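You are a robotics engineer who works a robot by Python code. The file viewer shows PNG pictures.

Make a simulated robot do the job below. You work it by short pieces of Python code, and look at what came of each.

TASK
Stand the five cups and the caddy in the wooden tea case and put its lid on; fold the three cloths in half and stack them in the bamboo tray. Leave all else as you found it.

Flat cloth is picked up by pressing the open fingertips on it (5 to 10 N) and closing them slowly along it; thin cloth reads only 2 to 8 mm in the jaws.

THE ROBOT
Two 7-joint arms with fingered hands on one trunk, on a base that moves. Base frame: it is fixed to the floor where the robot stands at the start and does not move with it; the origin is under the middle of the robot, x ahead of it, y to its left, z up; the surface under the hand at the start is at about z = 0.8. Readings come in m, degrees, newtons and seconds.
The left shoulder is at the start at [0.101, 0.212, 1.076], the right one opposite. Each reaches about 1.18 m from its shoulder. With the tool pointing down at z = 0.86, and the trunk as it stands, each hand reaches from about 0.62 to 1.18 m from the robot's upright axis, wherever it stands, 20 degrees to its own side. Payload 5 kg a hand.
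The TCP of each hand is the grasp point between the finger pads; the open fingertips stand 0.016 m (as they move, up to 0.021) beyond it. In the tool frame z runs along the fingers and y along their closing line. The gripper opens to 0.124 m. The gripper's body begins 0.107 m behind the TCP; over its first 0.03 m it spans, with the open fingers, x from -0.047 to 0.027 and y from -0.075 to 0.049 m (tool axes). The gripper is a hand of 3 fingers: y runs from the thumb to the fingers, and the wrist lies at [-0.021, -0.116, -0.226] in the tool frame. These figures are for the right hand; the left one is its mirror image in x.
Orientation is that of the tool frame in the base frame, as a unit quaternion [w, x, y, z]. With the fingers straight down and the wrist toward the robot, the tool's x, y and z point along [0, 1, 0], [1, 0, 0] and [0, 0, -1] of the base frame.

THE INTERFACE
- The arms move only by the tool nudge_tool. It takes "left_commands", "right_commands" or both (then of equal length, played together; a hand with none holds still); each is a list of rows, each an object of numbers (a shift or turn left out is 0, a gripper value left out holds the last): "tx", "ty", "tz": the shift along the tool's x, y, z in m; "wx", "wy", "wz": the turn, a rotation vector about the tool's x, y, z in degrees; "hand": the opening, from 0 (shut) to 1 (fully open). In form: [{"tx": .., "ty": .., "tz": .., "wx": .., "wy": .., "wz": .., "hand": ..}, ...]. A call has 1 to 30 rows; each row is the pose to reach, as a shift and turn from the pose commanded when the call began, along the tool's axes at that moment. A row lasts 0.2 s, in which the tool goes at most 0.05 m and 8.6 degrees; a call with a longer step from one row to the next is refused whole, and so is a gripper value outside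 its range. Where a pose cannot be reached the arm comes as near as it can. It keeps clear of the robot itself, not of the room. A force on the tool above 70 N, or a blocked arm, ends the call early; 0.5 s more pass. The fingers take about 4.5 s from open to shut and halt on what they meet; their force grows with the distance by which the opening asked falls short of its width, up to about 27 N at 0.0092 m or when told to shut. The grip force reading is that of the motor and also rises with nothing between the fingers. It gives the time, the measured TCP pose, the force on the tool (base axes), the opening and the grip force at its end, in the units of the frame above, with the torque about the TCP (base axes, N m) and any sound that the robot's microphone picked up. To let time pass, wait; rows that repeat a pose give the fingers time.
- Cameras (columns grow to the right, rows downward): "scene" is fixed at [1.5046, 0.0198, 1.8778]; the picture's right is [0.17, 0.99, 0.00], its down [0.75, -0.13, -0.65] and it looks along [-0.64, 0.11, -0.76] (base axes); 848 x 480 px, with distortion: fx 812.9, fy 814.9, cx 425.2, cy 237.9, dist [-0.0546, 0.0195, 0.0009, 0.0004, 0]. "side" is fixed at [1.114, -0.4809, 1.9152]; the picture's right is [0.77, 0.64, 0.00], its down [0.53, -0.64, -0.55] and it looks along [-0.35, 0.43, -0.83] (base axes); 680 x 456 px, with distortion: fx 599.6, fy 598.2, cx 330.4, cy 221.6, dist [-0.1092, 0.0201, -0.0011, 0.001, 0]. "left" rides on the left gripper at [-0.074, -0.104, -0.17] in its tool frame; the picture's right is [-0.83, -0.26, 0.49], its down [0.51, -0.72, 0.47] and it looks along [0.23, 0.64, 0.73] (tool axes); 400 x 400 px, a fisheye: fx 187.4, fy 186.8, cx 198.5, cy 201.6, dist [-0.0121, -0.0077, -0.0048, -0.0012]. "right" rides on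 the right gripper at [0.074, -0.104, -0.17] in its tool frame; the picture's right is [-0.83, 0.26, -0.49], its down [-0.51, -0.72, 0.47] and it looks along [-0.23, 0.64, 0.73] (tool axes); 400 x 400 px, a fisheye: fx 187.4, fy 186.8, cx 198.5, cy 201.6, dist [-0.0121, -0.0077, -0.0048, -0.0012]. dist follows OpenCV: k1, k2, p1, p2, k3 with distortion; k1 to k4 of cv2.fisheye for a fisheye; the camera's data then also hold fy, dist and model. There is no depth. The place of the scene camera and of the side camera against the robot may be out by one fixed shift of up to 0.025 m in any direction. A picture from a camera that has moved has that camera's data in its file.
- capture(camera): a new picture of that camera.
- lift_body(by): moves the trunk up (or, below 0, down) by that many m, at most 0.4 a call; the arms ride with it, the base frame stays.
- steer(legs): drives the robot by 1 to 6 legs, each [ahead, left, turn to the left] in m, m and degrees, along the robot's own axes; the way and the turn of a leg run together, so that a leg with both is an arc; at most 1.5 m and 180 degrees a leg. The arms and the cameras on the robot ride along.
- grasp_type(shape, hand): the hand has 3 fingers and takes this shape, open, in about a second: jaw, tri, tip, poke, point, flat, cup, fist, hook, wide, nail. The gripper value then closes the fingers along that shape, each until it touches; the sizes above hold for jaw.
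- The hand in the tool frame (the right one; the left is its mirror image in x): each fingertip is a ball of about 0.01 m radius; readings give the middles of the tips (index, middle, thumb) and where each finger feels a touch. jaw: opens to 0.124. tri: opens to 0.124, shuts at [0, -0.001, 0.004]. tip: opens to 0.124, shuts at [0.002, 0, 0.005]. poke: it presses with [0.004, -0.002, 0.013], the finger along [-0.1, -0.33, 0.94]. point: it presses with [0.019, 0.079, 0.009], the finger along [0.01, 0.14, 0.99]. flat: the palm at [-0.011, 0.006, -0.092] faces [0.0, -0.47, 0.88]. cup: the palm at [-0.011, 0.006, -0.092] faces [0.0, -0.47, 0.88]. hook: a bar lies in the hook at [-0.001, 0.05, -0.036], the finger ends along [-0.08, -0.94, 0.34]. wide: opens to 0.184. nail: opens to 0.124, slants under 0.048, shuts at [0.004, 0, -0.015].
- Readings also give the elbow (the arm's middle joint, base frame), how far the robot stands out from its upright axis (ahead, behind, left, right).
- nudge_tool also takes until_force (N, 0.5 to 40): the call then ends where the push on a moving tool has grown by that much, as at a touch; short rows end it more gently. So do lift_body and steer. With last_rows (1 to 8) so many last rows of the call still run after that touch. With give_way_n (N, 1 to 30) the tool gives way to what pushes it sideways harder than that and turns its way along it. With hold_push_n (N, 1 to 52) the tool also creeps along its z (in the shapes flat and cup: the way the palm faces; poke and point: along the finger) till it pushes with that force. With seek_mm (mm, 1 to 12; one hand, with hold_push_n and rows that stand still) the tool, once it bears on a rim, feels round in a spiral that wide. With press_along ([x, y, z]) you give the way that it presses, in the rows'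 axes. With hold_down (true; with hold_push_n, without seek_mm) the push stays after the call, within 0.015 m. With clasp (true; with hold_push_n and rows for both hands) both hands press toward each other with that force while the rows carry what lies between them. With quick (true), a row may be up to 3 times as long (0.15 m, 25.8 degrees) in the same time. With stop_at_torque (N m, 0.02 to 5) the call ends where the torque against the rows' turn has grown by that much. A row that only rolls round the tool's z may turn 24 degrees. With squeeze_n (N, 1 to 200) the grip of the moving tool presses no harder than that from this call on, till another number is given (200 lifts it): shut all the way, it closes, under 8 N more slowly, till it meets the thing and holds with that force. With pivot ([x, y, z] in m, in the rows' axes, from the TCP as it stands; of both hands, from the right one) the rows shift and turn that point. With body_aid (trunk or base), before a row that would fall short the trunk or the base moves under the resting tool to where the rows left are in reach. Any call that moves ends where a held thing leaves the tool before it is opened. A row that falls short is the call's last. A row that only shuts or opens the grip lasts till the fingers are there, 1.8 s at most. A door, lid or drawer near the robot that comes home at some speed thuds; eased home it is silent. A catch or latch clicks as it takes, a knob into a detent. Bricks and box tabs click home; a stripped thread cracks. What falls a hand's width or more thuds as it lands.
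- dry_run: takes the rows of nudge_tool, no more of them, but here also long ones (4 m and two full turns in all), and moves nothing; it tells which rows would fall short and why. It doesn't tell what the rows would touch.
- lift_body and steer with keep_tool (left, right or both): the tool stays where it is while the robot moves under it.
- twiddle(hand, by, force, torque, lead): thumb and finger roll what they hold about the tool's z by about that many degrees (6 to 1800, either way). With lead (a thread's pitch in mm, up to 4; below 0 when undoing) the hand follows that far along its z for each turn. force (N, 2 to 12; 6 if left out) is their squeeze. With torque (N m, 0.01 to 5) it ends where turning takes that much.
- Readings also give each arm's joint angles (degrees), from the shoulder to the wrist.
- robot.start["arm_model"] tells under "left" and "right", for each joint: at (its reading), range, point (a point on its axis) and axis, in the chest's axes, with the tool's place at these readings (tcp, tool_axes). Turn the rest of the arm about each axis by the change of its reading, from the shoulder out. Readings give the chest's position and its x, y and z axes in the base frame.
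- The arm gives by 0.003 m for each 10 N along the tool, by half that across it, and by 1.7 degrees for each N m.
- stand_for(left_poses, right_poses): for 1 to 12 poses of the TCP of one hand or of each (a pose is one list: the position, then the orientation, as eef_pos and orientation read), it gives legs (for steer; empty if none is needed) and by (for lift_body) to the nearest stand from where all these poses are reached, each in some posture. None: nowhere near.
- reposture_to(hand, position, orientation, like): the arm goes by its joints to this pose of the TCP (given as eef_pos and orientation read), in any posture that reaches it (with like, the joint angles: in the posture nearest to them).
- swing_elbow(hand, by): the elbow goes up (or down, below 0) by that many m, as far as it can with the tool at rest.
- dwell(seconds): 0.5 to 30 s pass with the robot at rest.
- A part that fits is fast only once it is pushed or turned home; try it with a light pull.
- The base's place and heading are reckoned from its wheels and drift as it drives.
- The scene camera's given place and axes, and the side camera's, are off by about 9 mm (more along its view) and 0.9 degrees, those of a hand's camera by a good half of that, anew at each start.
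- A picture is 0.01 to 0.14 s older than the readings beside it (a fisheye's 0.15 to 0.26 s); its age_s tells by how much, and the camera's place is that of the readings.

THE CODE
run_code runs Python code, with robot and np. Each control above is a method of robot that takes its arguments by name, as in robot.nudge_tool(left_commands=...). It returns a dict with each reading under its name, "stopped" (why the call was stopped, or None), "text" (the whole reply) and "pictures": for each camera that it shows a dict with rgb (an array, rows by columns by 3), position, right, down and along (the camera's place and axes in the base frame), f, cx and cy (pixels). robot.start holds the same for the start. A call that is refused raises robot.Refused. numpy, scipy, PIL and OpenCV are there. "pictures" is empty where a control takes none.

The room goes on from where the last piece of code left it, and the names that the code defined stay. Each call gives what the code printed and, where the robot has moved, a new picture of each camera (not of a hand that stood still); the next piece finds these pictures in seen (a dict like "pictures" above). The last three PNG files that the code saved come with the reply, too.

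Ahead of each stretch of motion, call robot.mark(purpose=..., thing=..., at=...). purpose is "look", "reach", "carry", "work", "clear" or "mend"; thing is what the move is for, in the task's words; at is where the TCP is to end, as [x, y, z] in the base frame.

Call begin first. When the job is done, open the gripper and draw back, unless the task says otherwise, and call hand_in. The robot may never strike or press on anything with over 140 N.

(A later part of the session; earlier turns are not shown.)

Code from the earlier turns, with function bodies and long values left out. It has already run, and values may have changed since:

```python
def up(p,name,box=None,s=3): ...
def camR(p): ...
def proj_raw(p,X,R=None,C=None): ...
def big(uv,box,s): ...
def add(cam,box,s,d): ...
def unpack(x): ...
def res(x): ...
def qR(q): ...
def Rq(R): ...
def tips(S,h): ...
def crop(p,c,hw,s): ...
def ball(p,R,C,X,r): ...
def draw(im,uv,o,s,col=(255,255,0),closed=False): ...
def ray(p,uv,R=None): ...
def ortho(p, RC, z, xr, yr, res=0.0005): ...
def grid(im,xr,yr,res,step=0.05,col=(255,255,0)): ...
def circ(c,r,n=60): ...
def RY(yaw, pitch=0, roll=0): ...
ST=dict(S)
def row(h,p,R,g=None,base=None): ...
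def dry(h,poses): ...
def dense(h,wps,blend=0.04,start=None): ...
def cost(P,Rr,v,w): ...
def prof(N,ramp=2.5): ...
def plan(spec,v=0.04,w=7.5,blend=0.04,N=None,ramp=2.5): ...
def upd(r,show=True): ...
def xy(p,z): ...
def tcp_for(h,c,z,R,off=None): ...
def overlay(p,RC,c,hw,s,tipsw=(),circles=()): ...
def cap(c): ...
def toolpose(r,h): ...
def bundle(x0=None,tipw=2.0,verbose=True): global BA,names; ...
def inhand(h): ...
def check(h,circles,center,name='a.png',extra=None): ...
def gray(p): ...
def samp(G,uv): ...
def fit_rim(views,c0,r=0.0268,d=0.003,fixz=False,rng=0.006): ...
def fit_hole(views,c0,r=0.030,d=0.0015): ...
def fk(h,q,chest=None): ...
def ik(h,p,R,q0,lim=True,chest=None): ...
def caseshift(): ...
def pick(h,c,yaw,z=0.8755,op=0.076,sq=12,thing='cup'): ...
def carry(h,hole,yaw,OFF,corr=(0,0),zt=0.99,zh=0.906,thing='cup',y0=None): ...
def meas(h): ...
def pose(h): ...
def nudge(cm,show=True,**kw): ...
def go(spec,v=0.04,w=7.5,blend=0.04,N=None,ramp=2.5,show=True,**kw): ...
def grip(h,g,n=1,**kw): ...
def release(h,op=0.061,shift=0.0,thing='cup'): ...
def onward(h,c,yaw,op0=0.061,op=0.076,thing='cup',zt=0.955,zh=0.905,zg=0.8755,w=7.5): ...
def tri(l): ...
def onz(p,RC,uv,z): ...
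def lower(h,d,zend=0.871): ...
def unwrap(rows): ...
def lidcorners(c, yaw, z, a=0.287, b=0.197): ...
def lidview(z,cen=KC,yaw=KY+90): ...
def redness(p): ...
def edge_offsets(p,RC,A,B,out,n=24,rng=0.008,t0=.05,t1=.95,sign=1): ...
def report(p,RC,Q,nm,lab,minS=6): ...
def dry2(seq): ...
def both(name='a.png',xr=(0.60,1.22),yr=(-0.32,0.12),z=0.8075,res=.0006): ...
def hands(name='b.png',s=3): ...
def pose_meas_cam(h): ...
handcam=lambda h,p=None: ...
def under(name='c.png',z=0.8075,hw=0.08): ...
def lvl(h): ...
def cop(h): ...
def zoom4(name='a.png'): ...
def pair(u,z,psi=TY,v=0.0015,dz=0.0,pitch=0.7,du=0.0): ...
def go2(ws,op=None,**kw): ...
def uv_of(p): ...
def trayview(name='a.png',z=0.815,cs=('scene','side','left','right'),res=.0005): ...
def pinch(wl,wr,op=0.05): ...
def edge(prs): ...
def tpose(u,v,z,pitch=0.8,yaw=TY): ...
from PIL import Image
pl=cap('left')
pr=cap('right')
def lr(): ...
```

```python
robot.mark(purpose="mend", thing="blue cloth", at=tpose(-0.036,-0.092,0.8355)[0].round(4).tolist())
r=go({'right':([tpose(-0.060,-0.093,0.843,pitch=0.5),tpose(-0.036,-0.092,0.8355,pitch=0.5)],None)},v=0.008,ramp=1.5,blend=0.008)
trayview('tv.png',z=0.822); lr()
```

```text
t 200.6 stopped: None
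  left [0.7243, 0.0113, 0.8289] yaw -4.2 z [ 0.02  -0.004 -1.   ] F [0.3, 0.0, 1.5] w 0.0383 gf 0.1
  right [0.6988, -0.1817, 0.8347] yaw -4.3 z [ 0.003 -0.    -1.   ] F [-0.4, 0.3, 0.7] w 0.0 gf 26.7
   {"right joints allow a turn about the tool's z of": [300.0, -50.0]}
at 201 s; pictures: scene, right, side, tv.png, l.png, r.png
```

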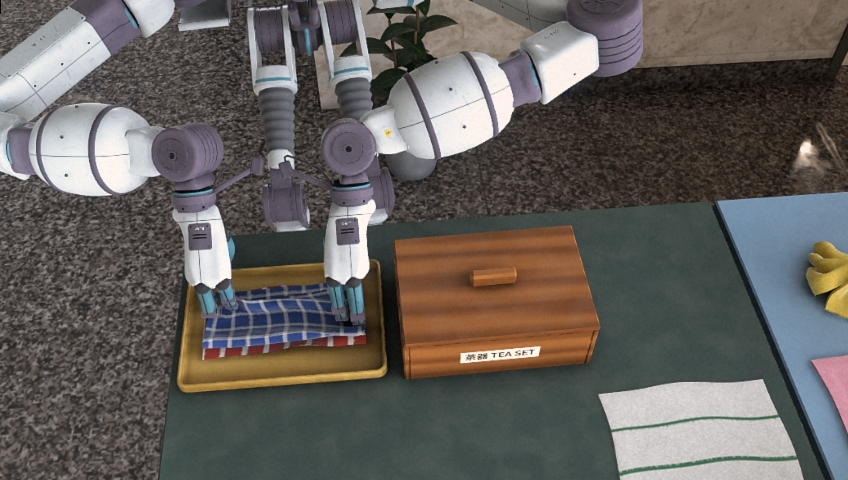

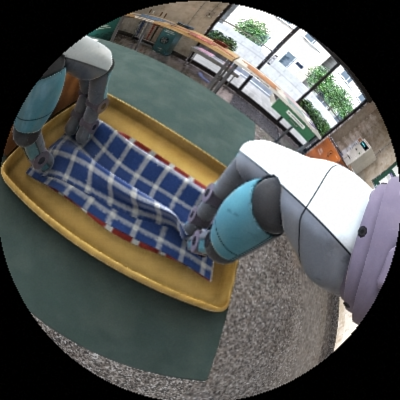

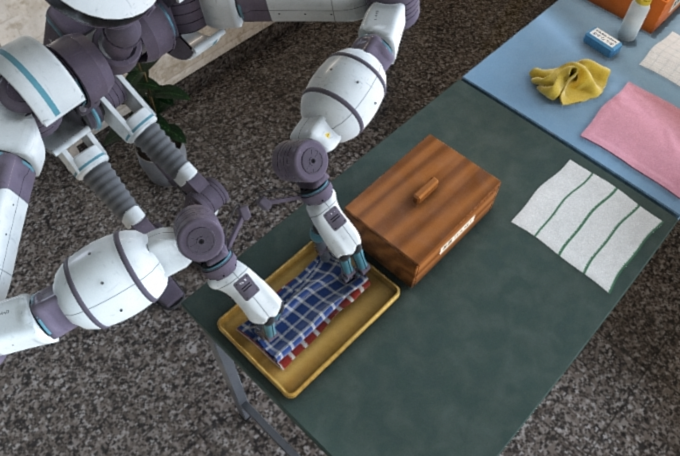

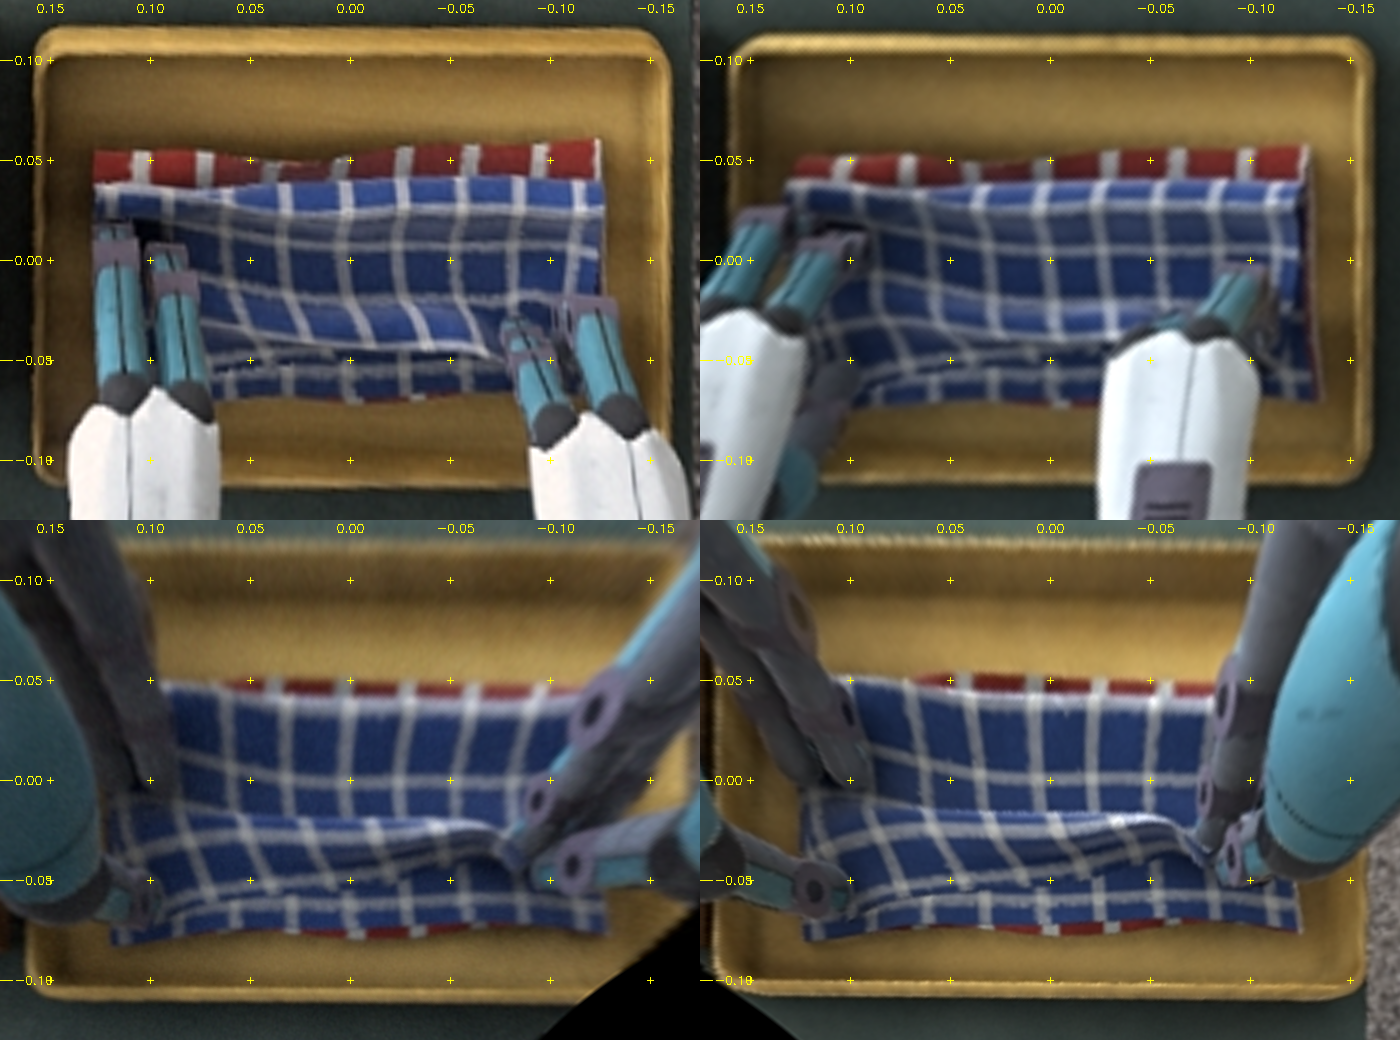

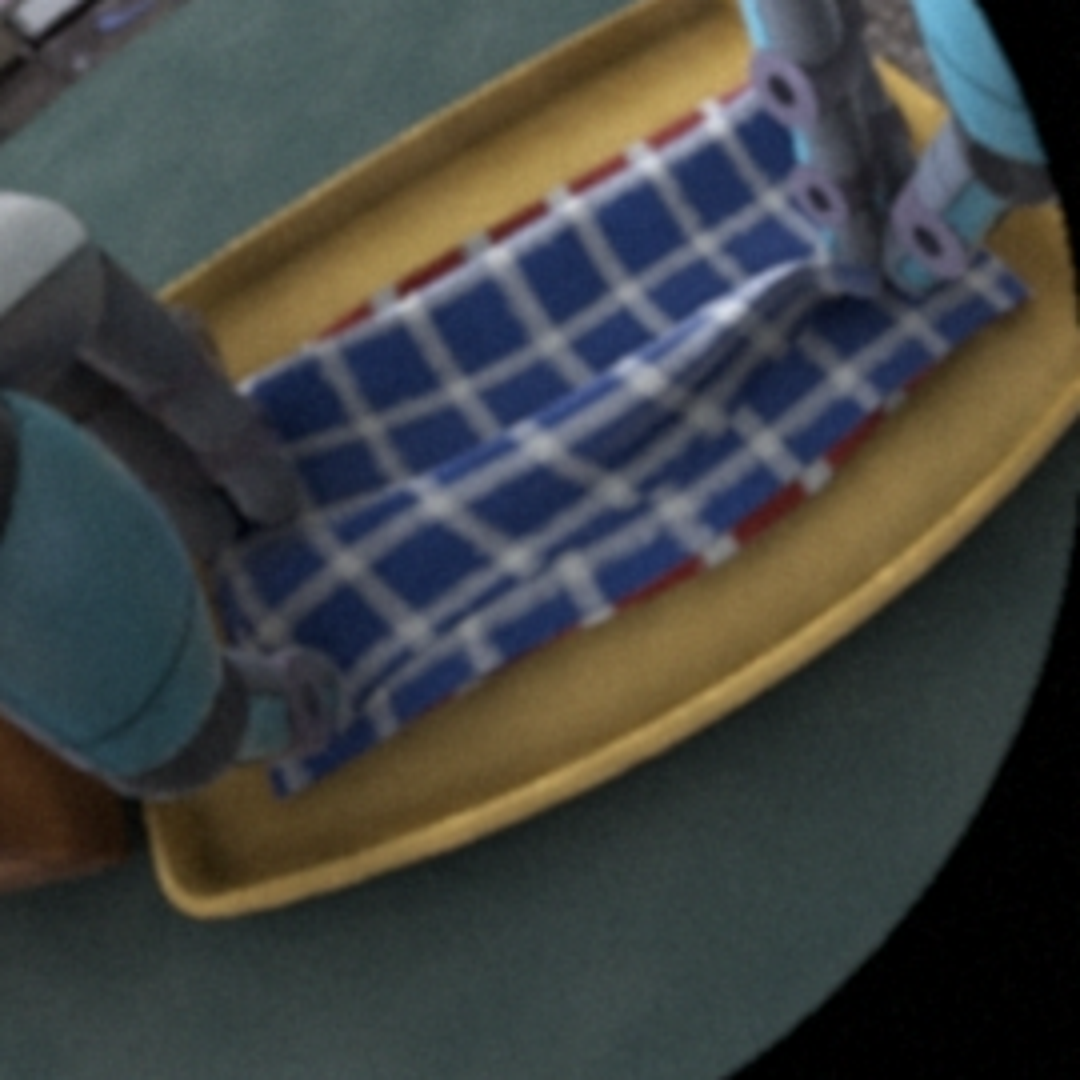

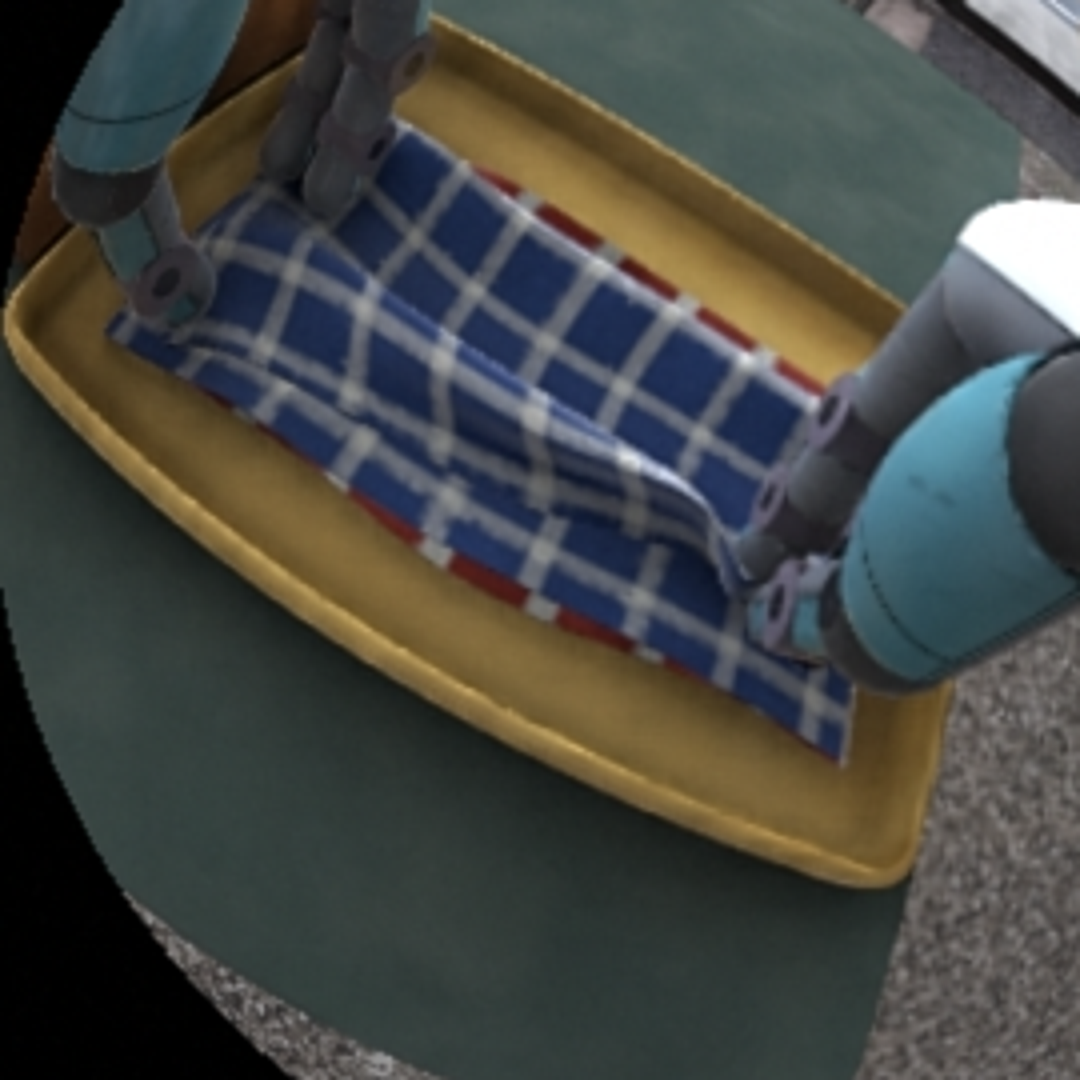

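```python
robot.mark(purpose="mend", thing="blue cloth", at=tpose(-0.036,-0.092,0.845)[0].round(4).tolist())
P=lambda u,z: tpose(u,-0.092,z,pitch=0.5)
rows=[row('right',*P(-0.037,0.840),0.0),row('right',*P(-0.038,0.845),0.012/0.124)]+[row('right',*P(-0.038,0.845),0.045/0.124)]
r=nudge({'right_commands':rows})
if ST['right_grip_width']<0.04: r=grip('right',0.045)
trayview('tv.png',z=0.822); lr()
```

```text
t 202.5 stopped: None
  left [0.7244, 0.0114, 0.8288] yaw -4.2 z [ 0.02  -0.004 -1.   ] F [0.5, 0.3, 1.6] w 0.0389 gf 0.1
  right [0.697, -0.182, 0.8441] yaw -4.3 z [ 0.006 -0.    -1.   ] F [-0.3, 0.1, 0.4] w 0.0455 gf 0.0
   {"right joints allow a turn about the tool's z of": [300.0, -50.0]}
at 202 s; pictures: scene, right, side, tv.png, l.png, r.png
```

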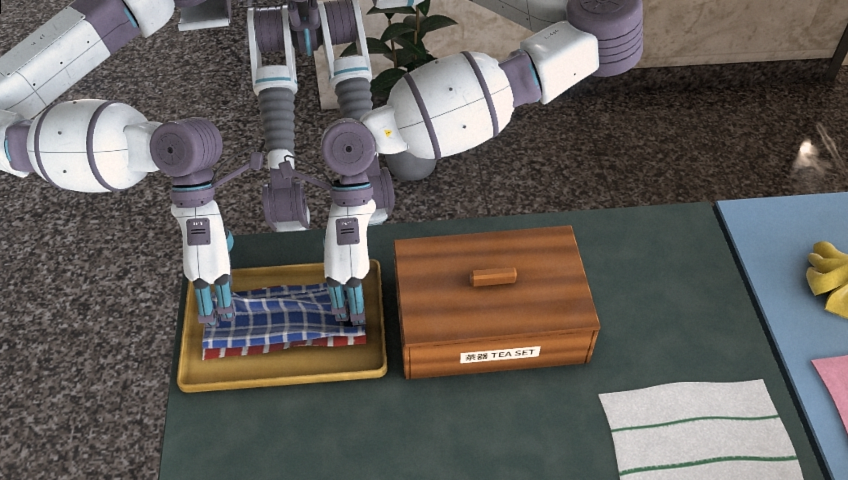

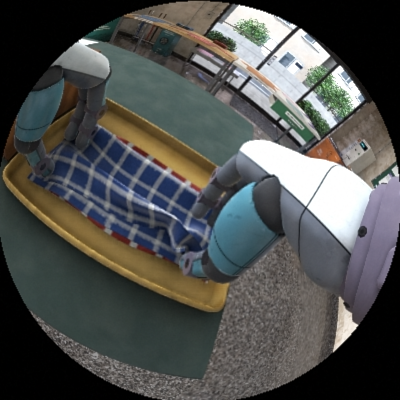

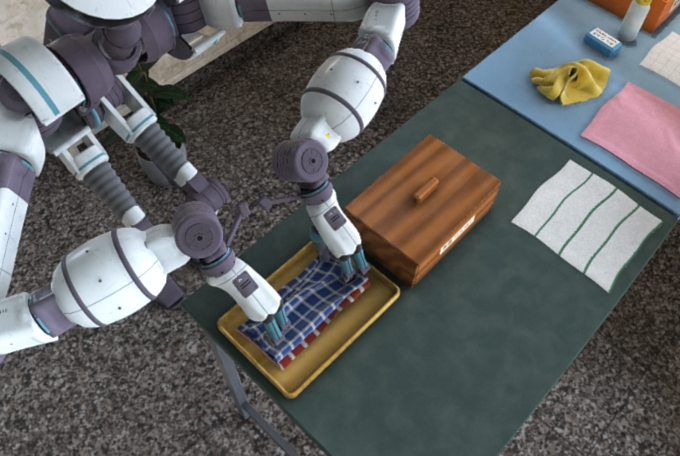

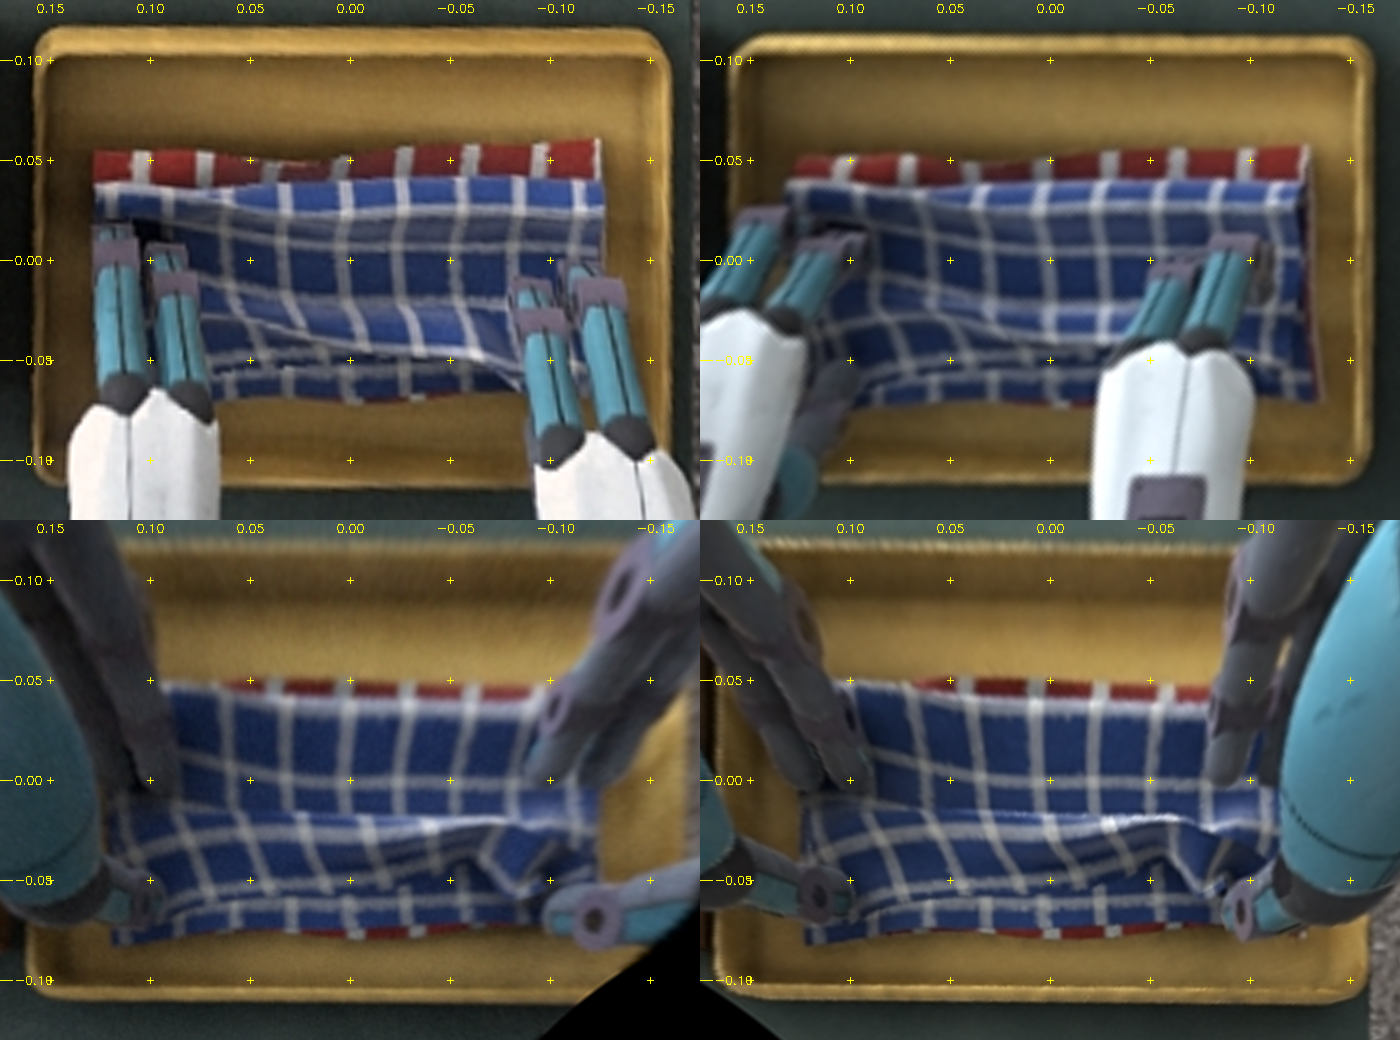

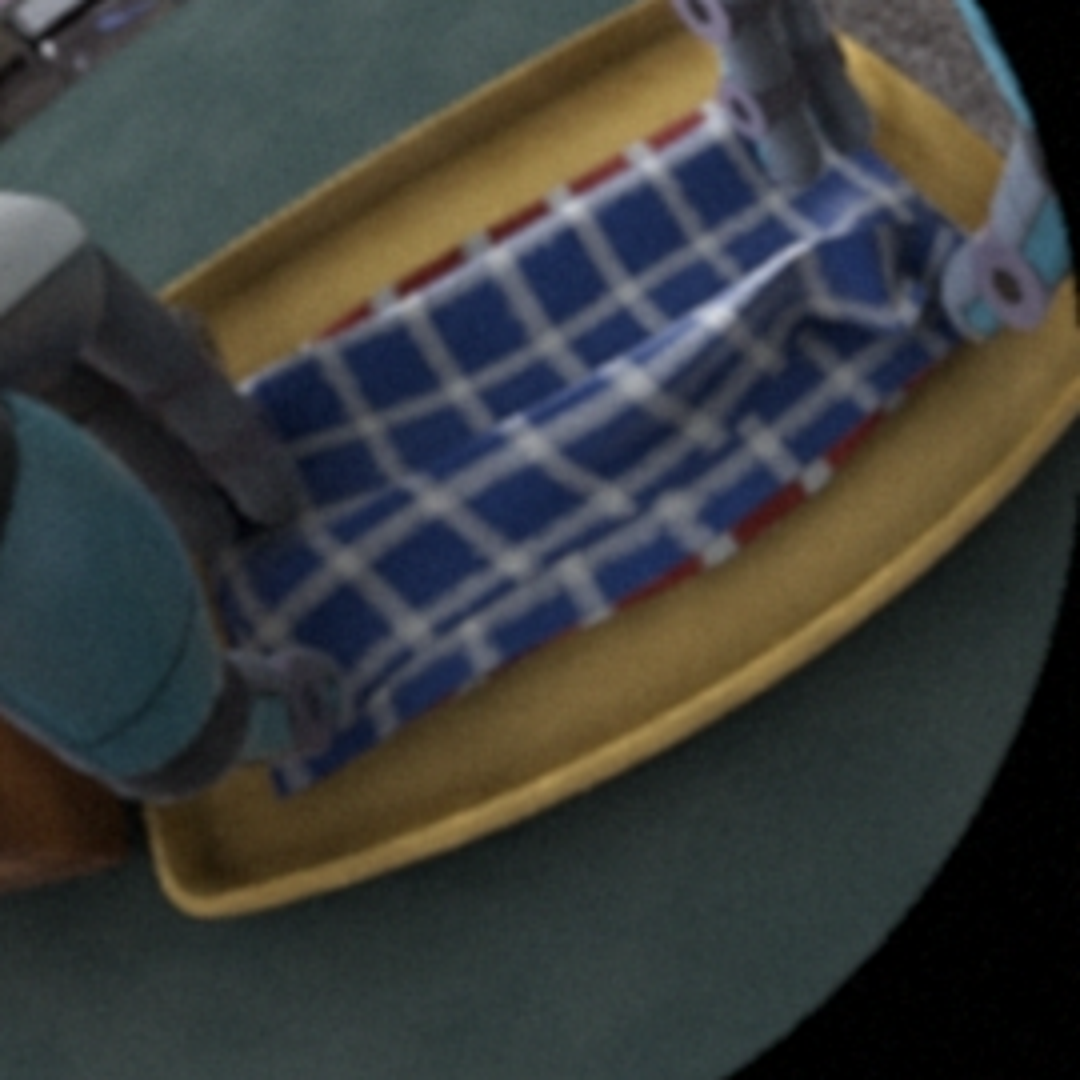

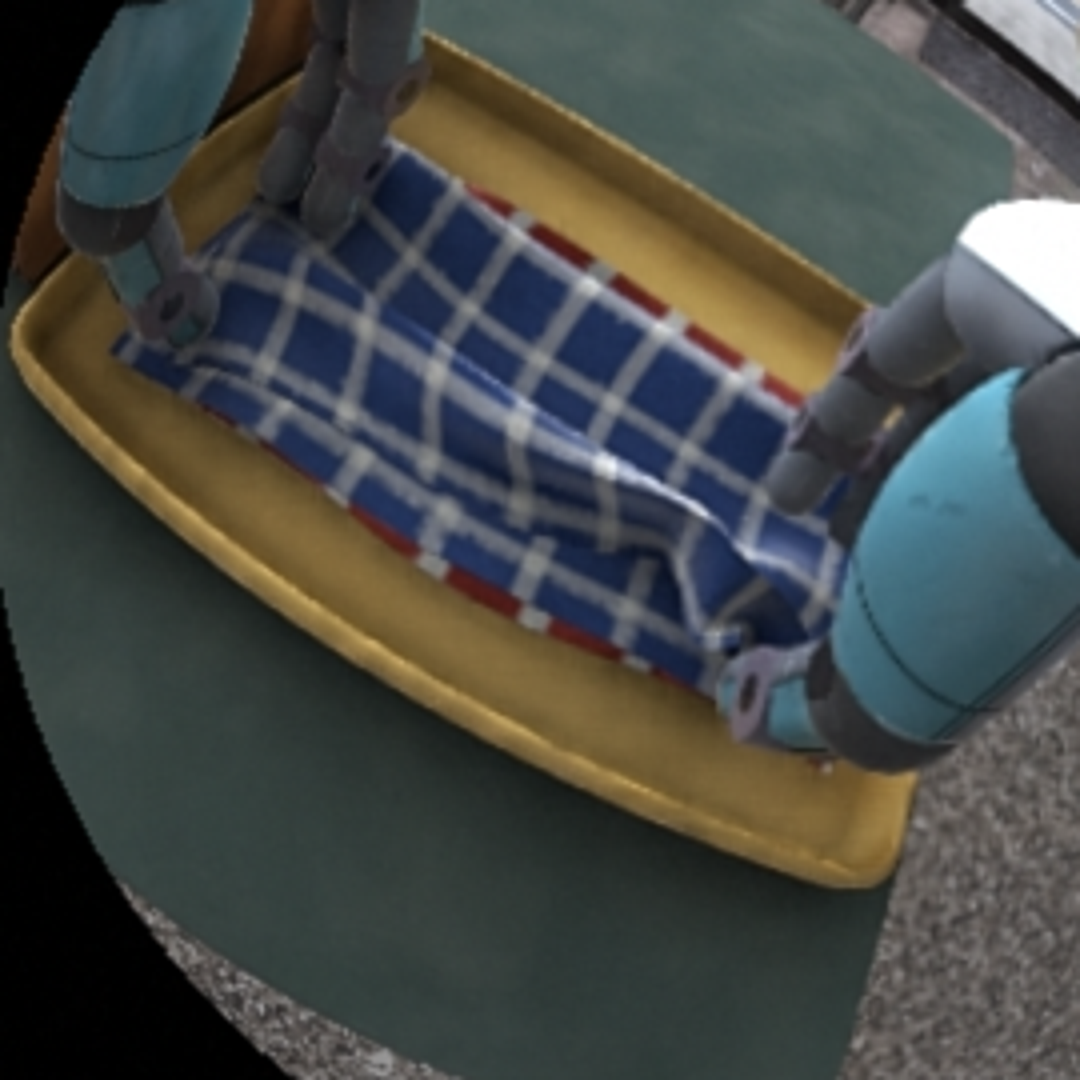

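```python
sd=cap('side'); sc=cap('scene')
up(sd,'a.png',box=(215,245,385,400),s=7)
trayview('tv.png',z=0.824,cs=('side',),res=.0003)
zoom4('z4.png')
```

```text
at 202 s; pictures: a.png, tv.png, z4.png
```

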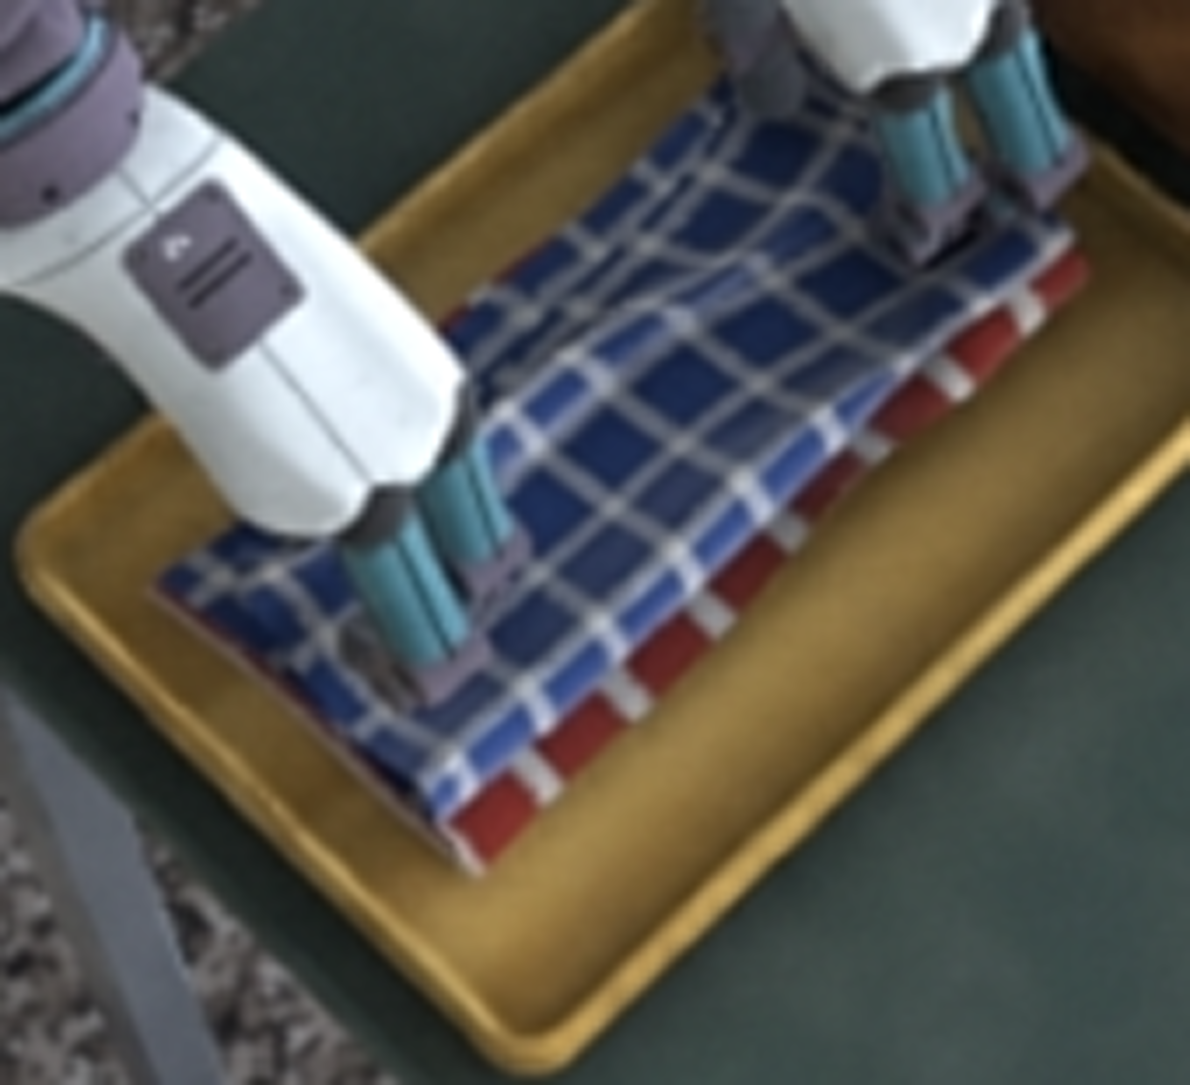

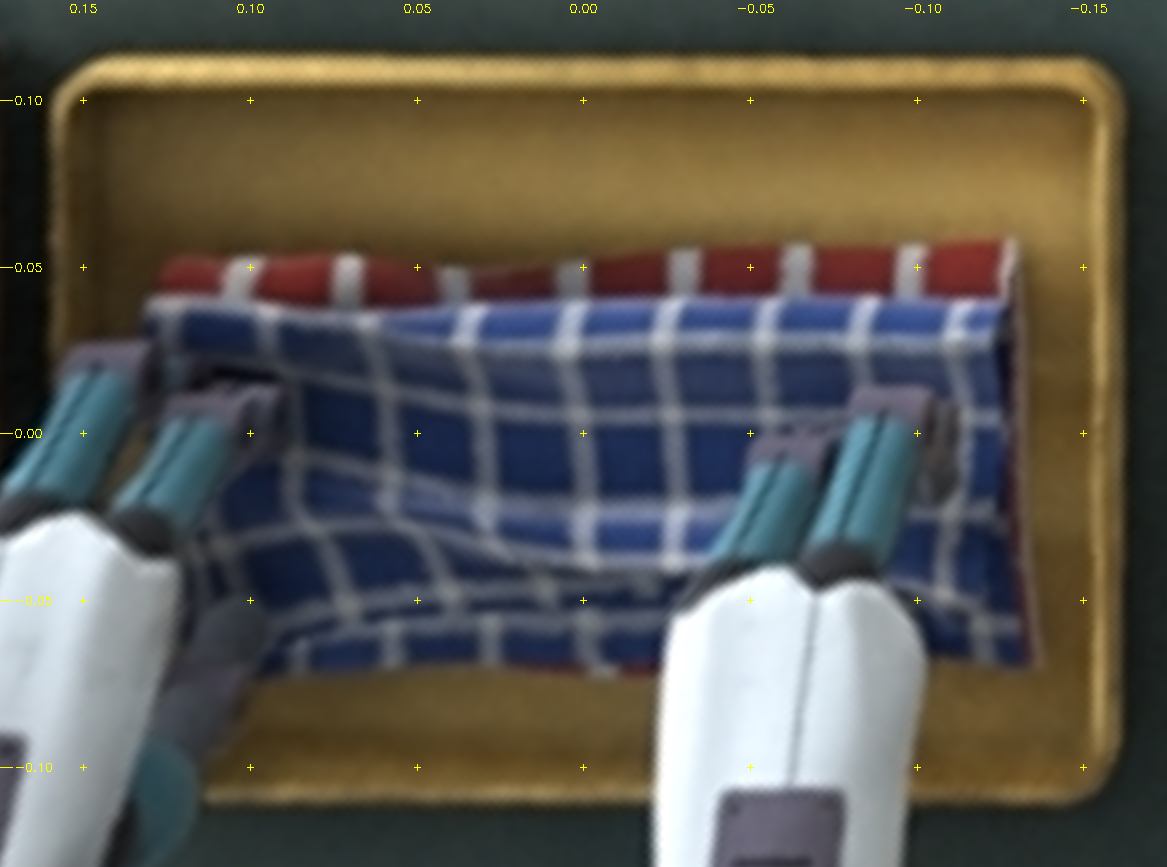

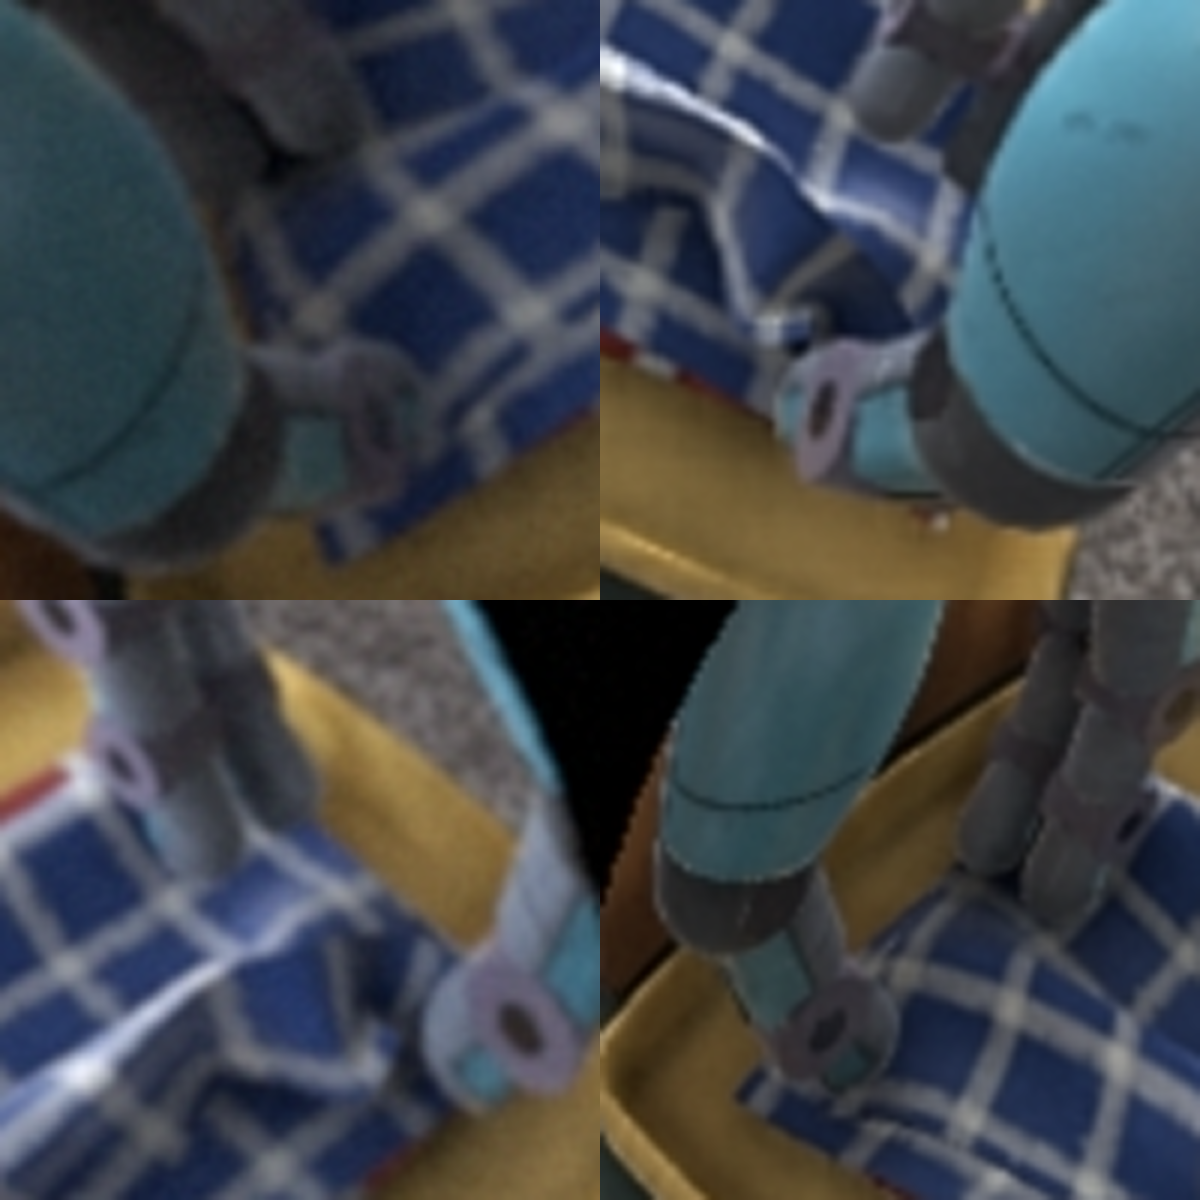

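```python
robot.mark(purpose="mend", thing="blue cloth", at=tpose(-0.018,-0.085,0.829)[0].round(4).tolist())
Q=lambda u,v,z: tpose(u,v,z,pitch=0.5)
rows=[row('right',*Q(-0.036,-0.090,0.850),0.040/0.124),row('right',*Q(-0.033,-0.087,0.852),0.033/0.124),row('right',*Q(-0.030,-0.085,0.849),0.027/0.124),
      row('right',*Q(-0.030,-0.085,0.842),0.027/0.124),row('right',*Q(-0.030,-0.085,0.835),0.027/0.124),row('right',*Q(-0.030,-0.085,0.831),0.027/0.124),row('right',*Q(-0.030,-0.085,0.8298),0.027/0.124)]
r=nudge({'right_commands':rows}); print(cop('right'))
zoom4('z4.png'); trayview('tv.png',z=0.822)
```

```text
t 204.3 stopped: None
  left [0.7244, 0.0114, 0.8288] yaw -4.2 z [ 0.02  -0.004 -1.   ] F [0.6, 0.0, 1.5] w 0.0389 gf 0.0
  right [0.7055, -0.1754, 0.8289] yaw -4.3 z [ 0.006 -0.    -1.   ] F [-0.2, 0.2, 1.0] w 0.0271 gf 0.0
   {"right joints allow a turn about the tool's z of": [300.0, -50.0]}
0.003
at 204 s; pictures: scene, right, side, z4.png, tv.png
```

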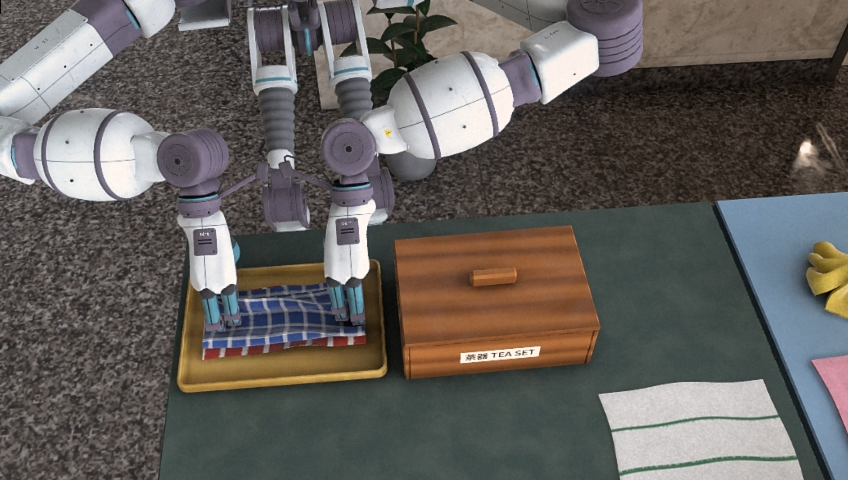

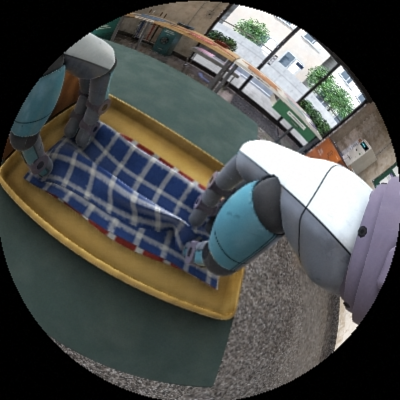

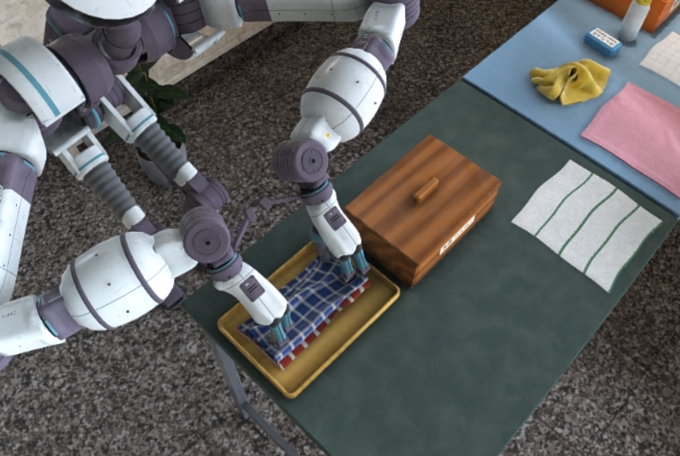

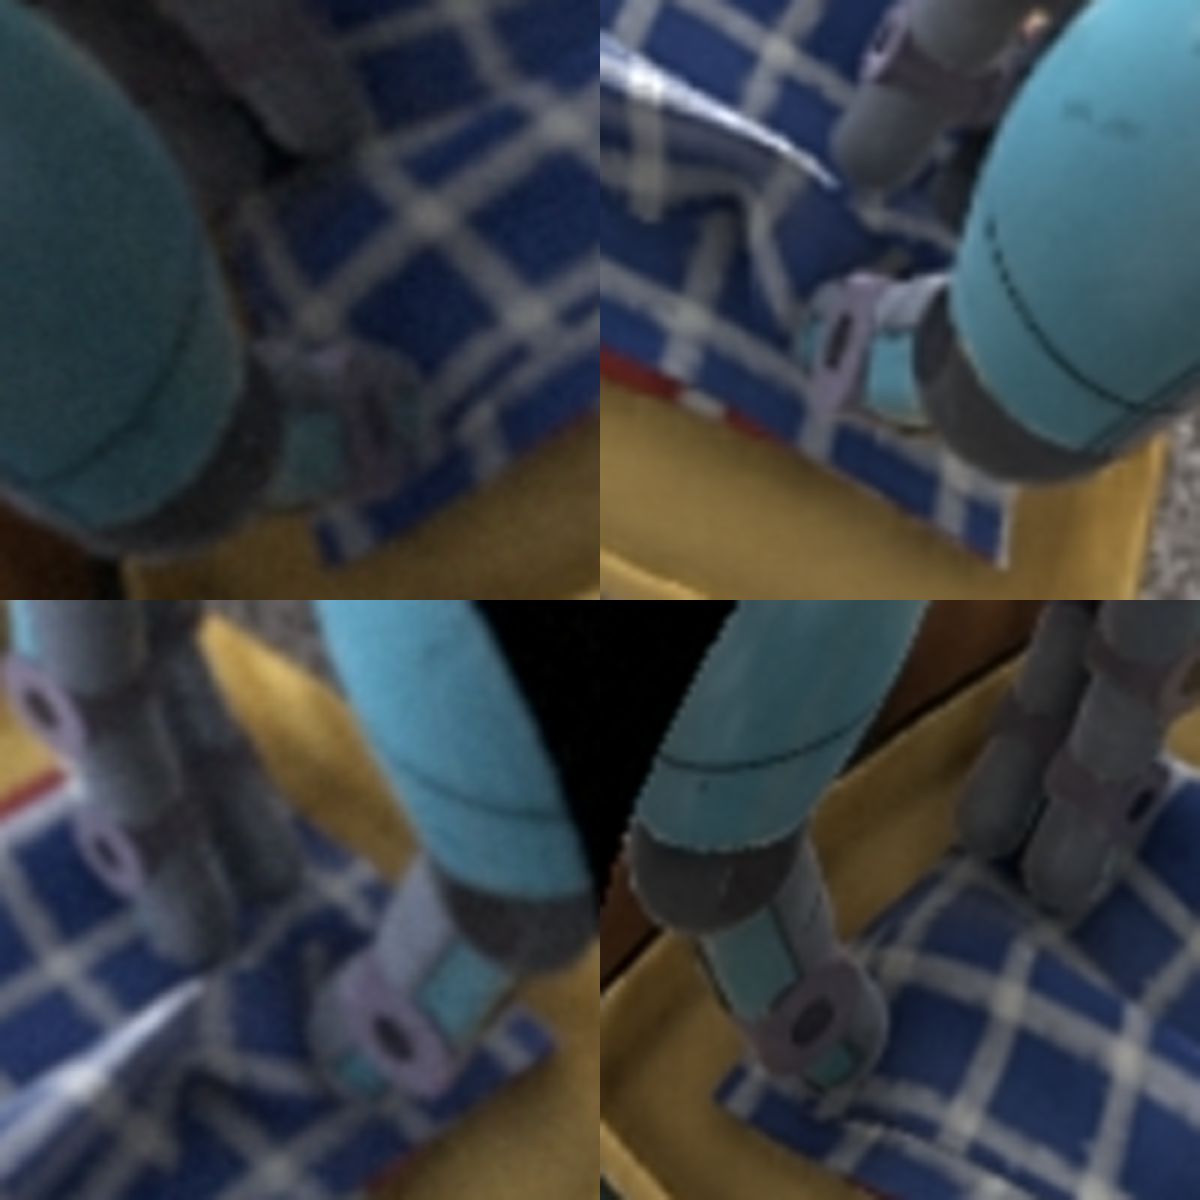

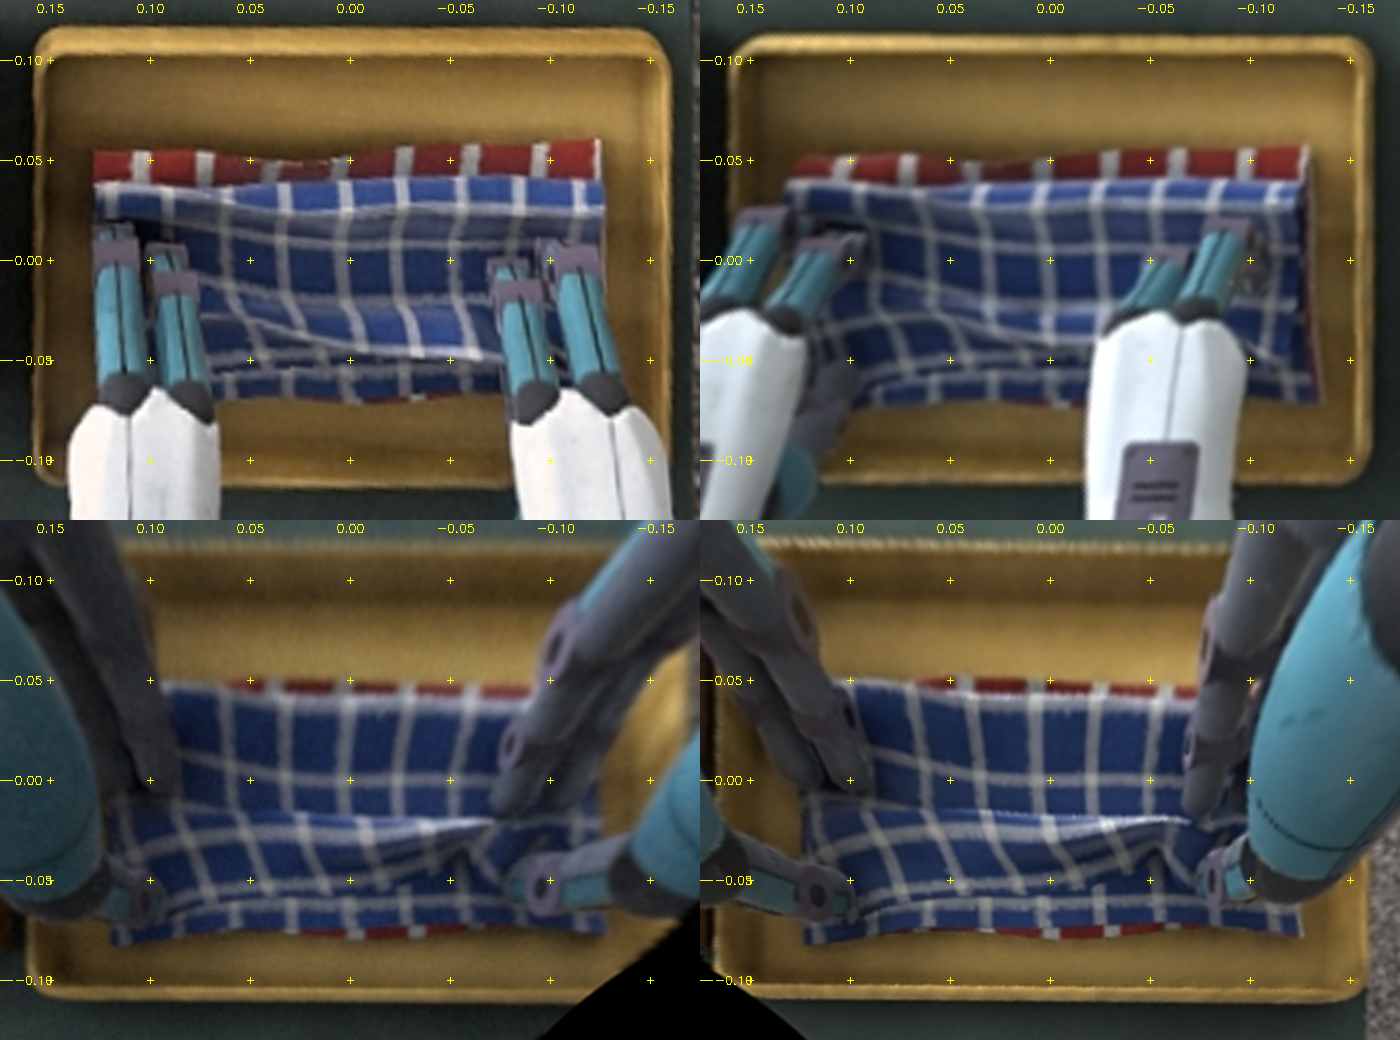

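```python
robot.mark(purpose="work", thing="blue cloth", at=tpose(-0.022,-0.095,0.828)[0].round(4).tolist())
rows=[dict(tz=0.001,hand=0.027/0.124)]*2+[dict(tz=0.001,ty=0.008*i/7,tx=-0.010*i/7,hand=(0.027+0.004*i)/0.124) for i in range(1,8)]
r=nudge({'right_commands':rows},hold_push_n=3.0); print(cop('right'))
trayview('tv.png',z=0.822); lr()
```

```text
t 206.6 stopped: None
  left [0.7243, 0.0113, 0.8288] yaw -4.2 z [ 0.02  -0.004 -1.   ] F [0.3, -0.7, 1.4] w 0.0389 gf 0.0
  right [0.7126, -0.1861, 0.8278] yaw -4.2 z [ 0.008 -0.    -1.   ] F [0.3, 1.3, 2.6] w 0.0548 gf 10.5
   {"right joints allow a turn about the tool's z of": [300.0, -50.0]}
0.0406
at 207 s; pictures: scene, right, side, tv.png, l.png, r.png
```

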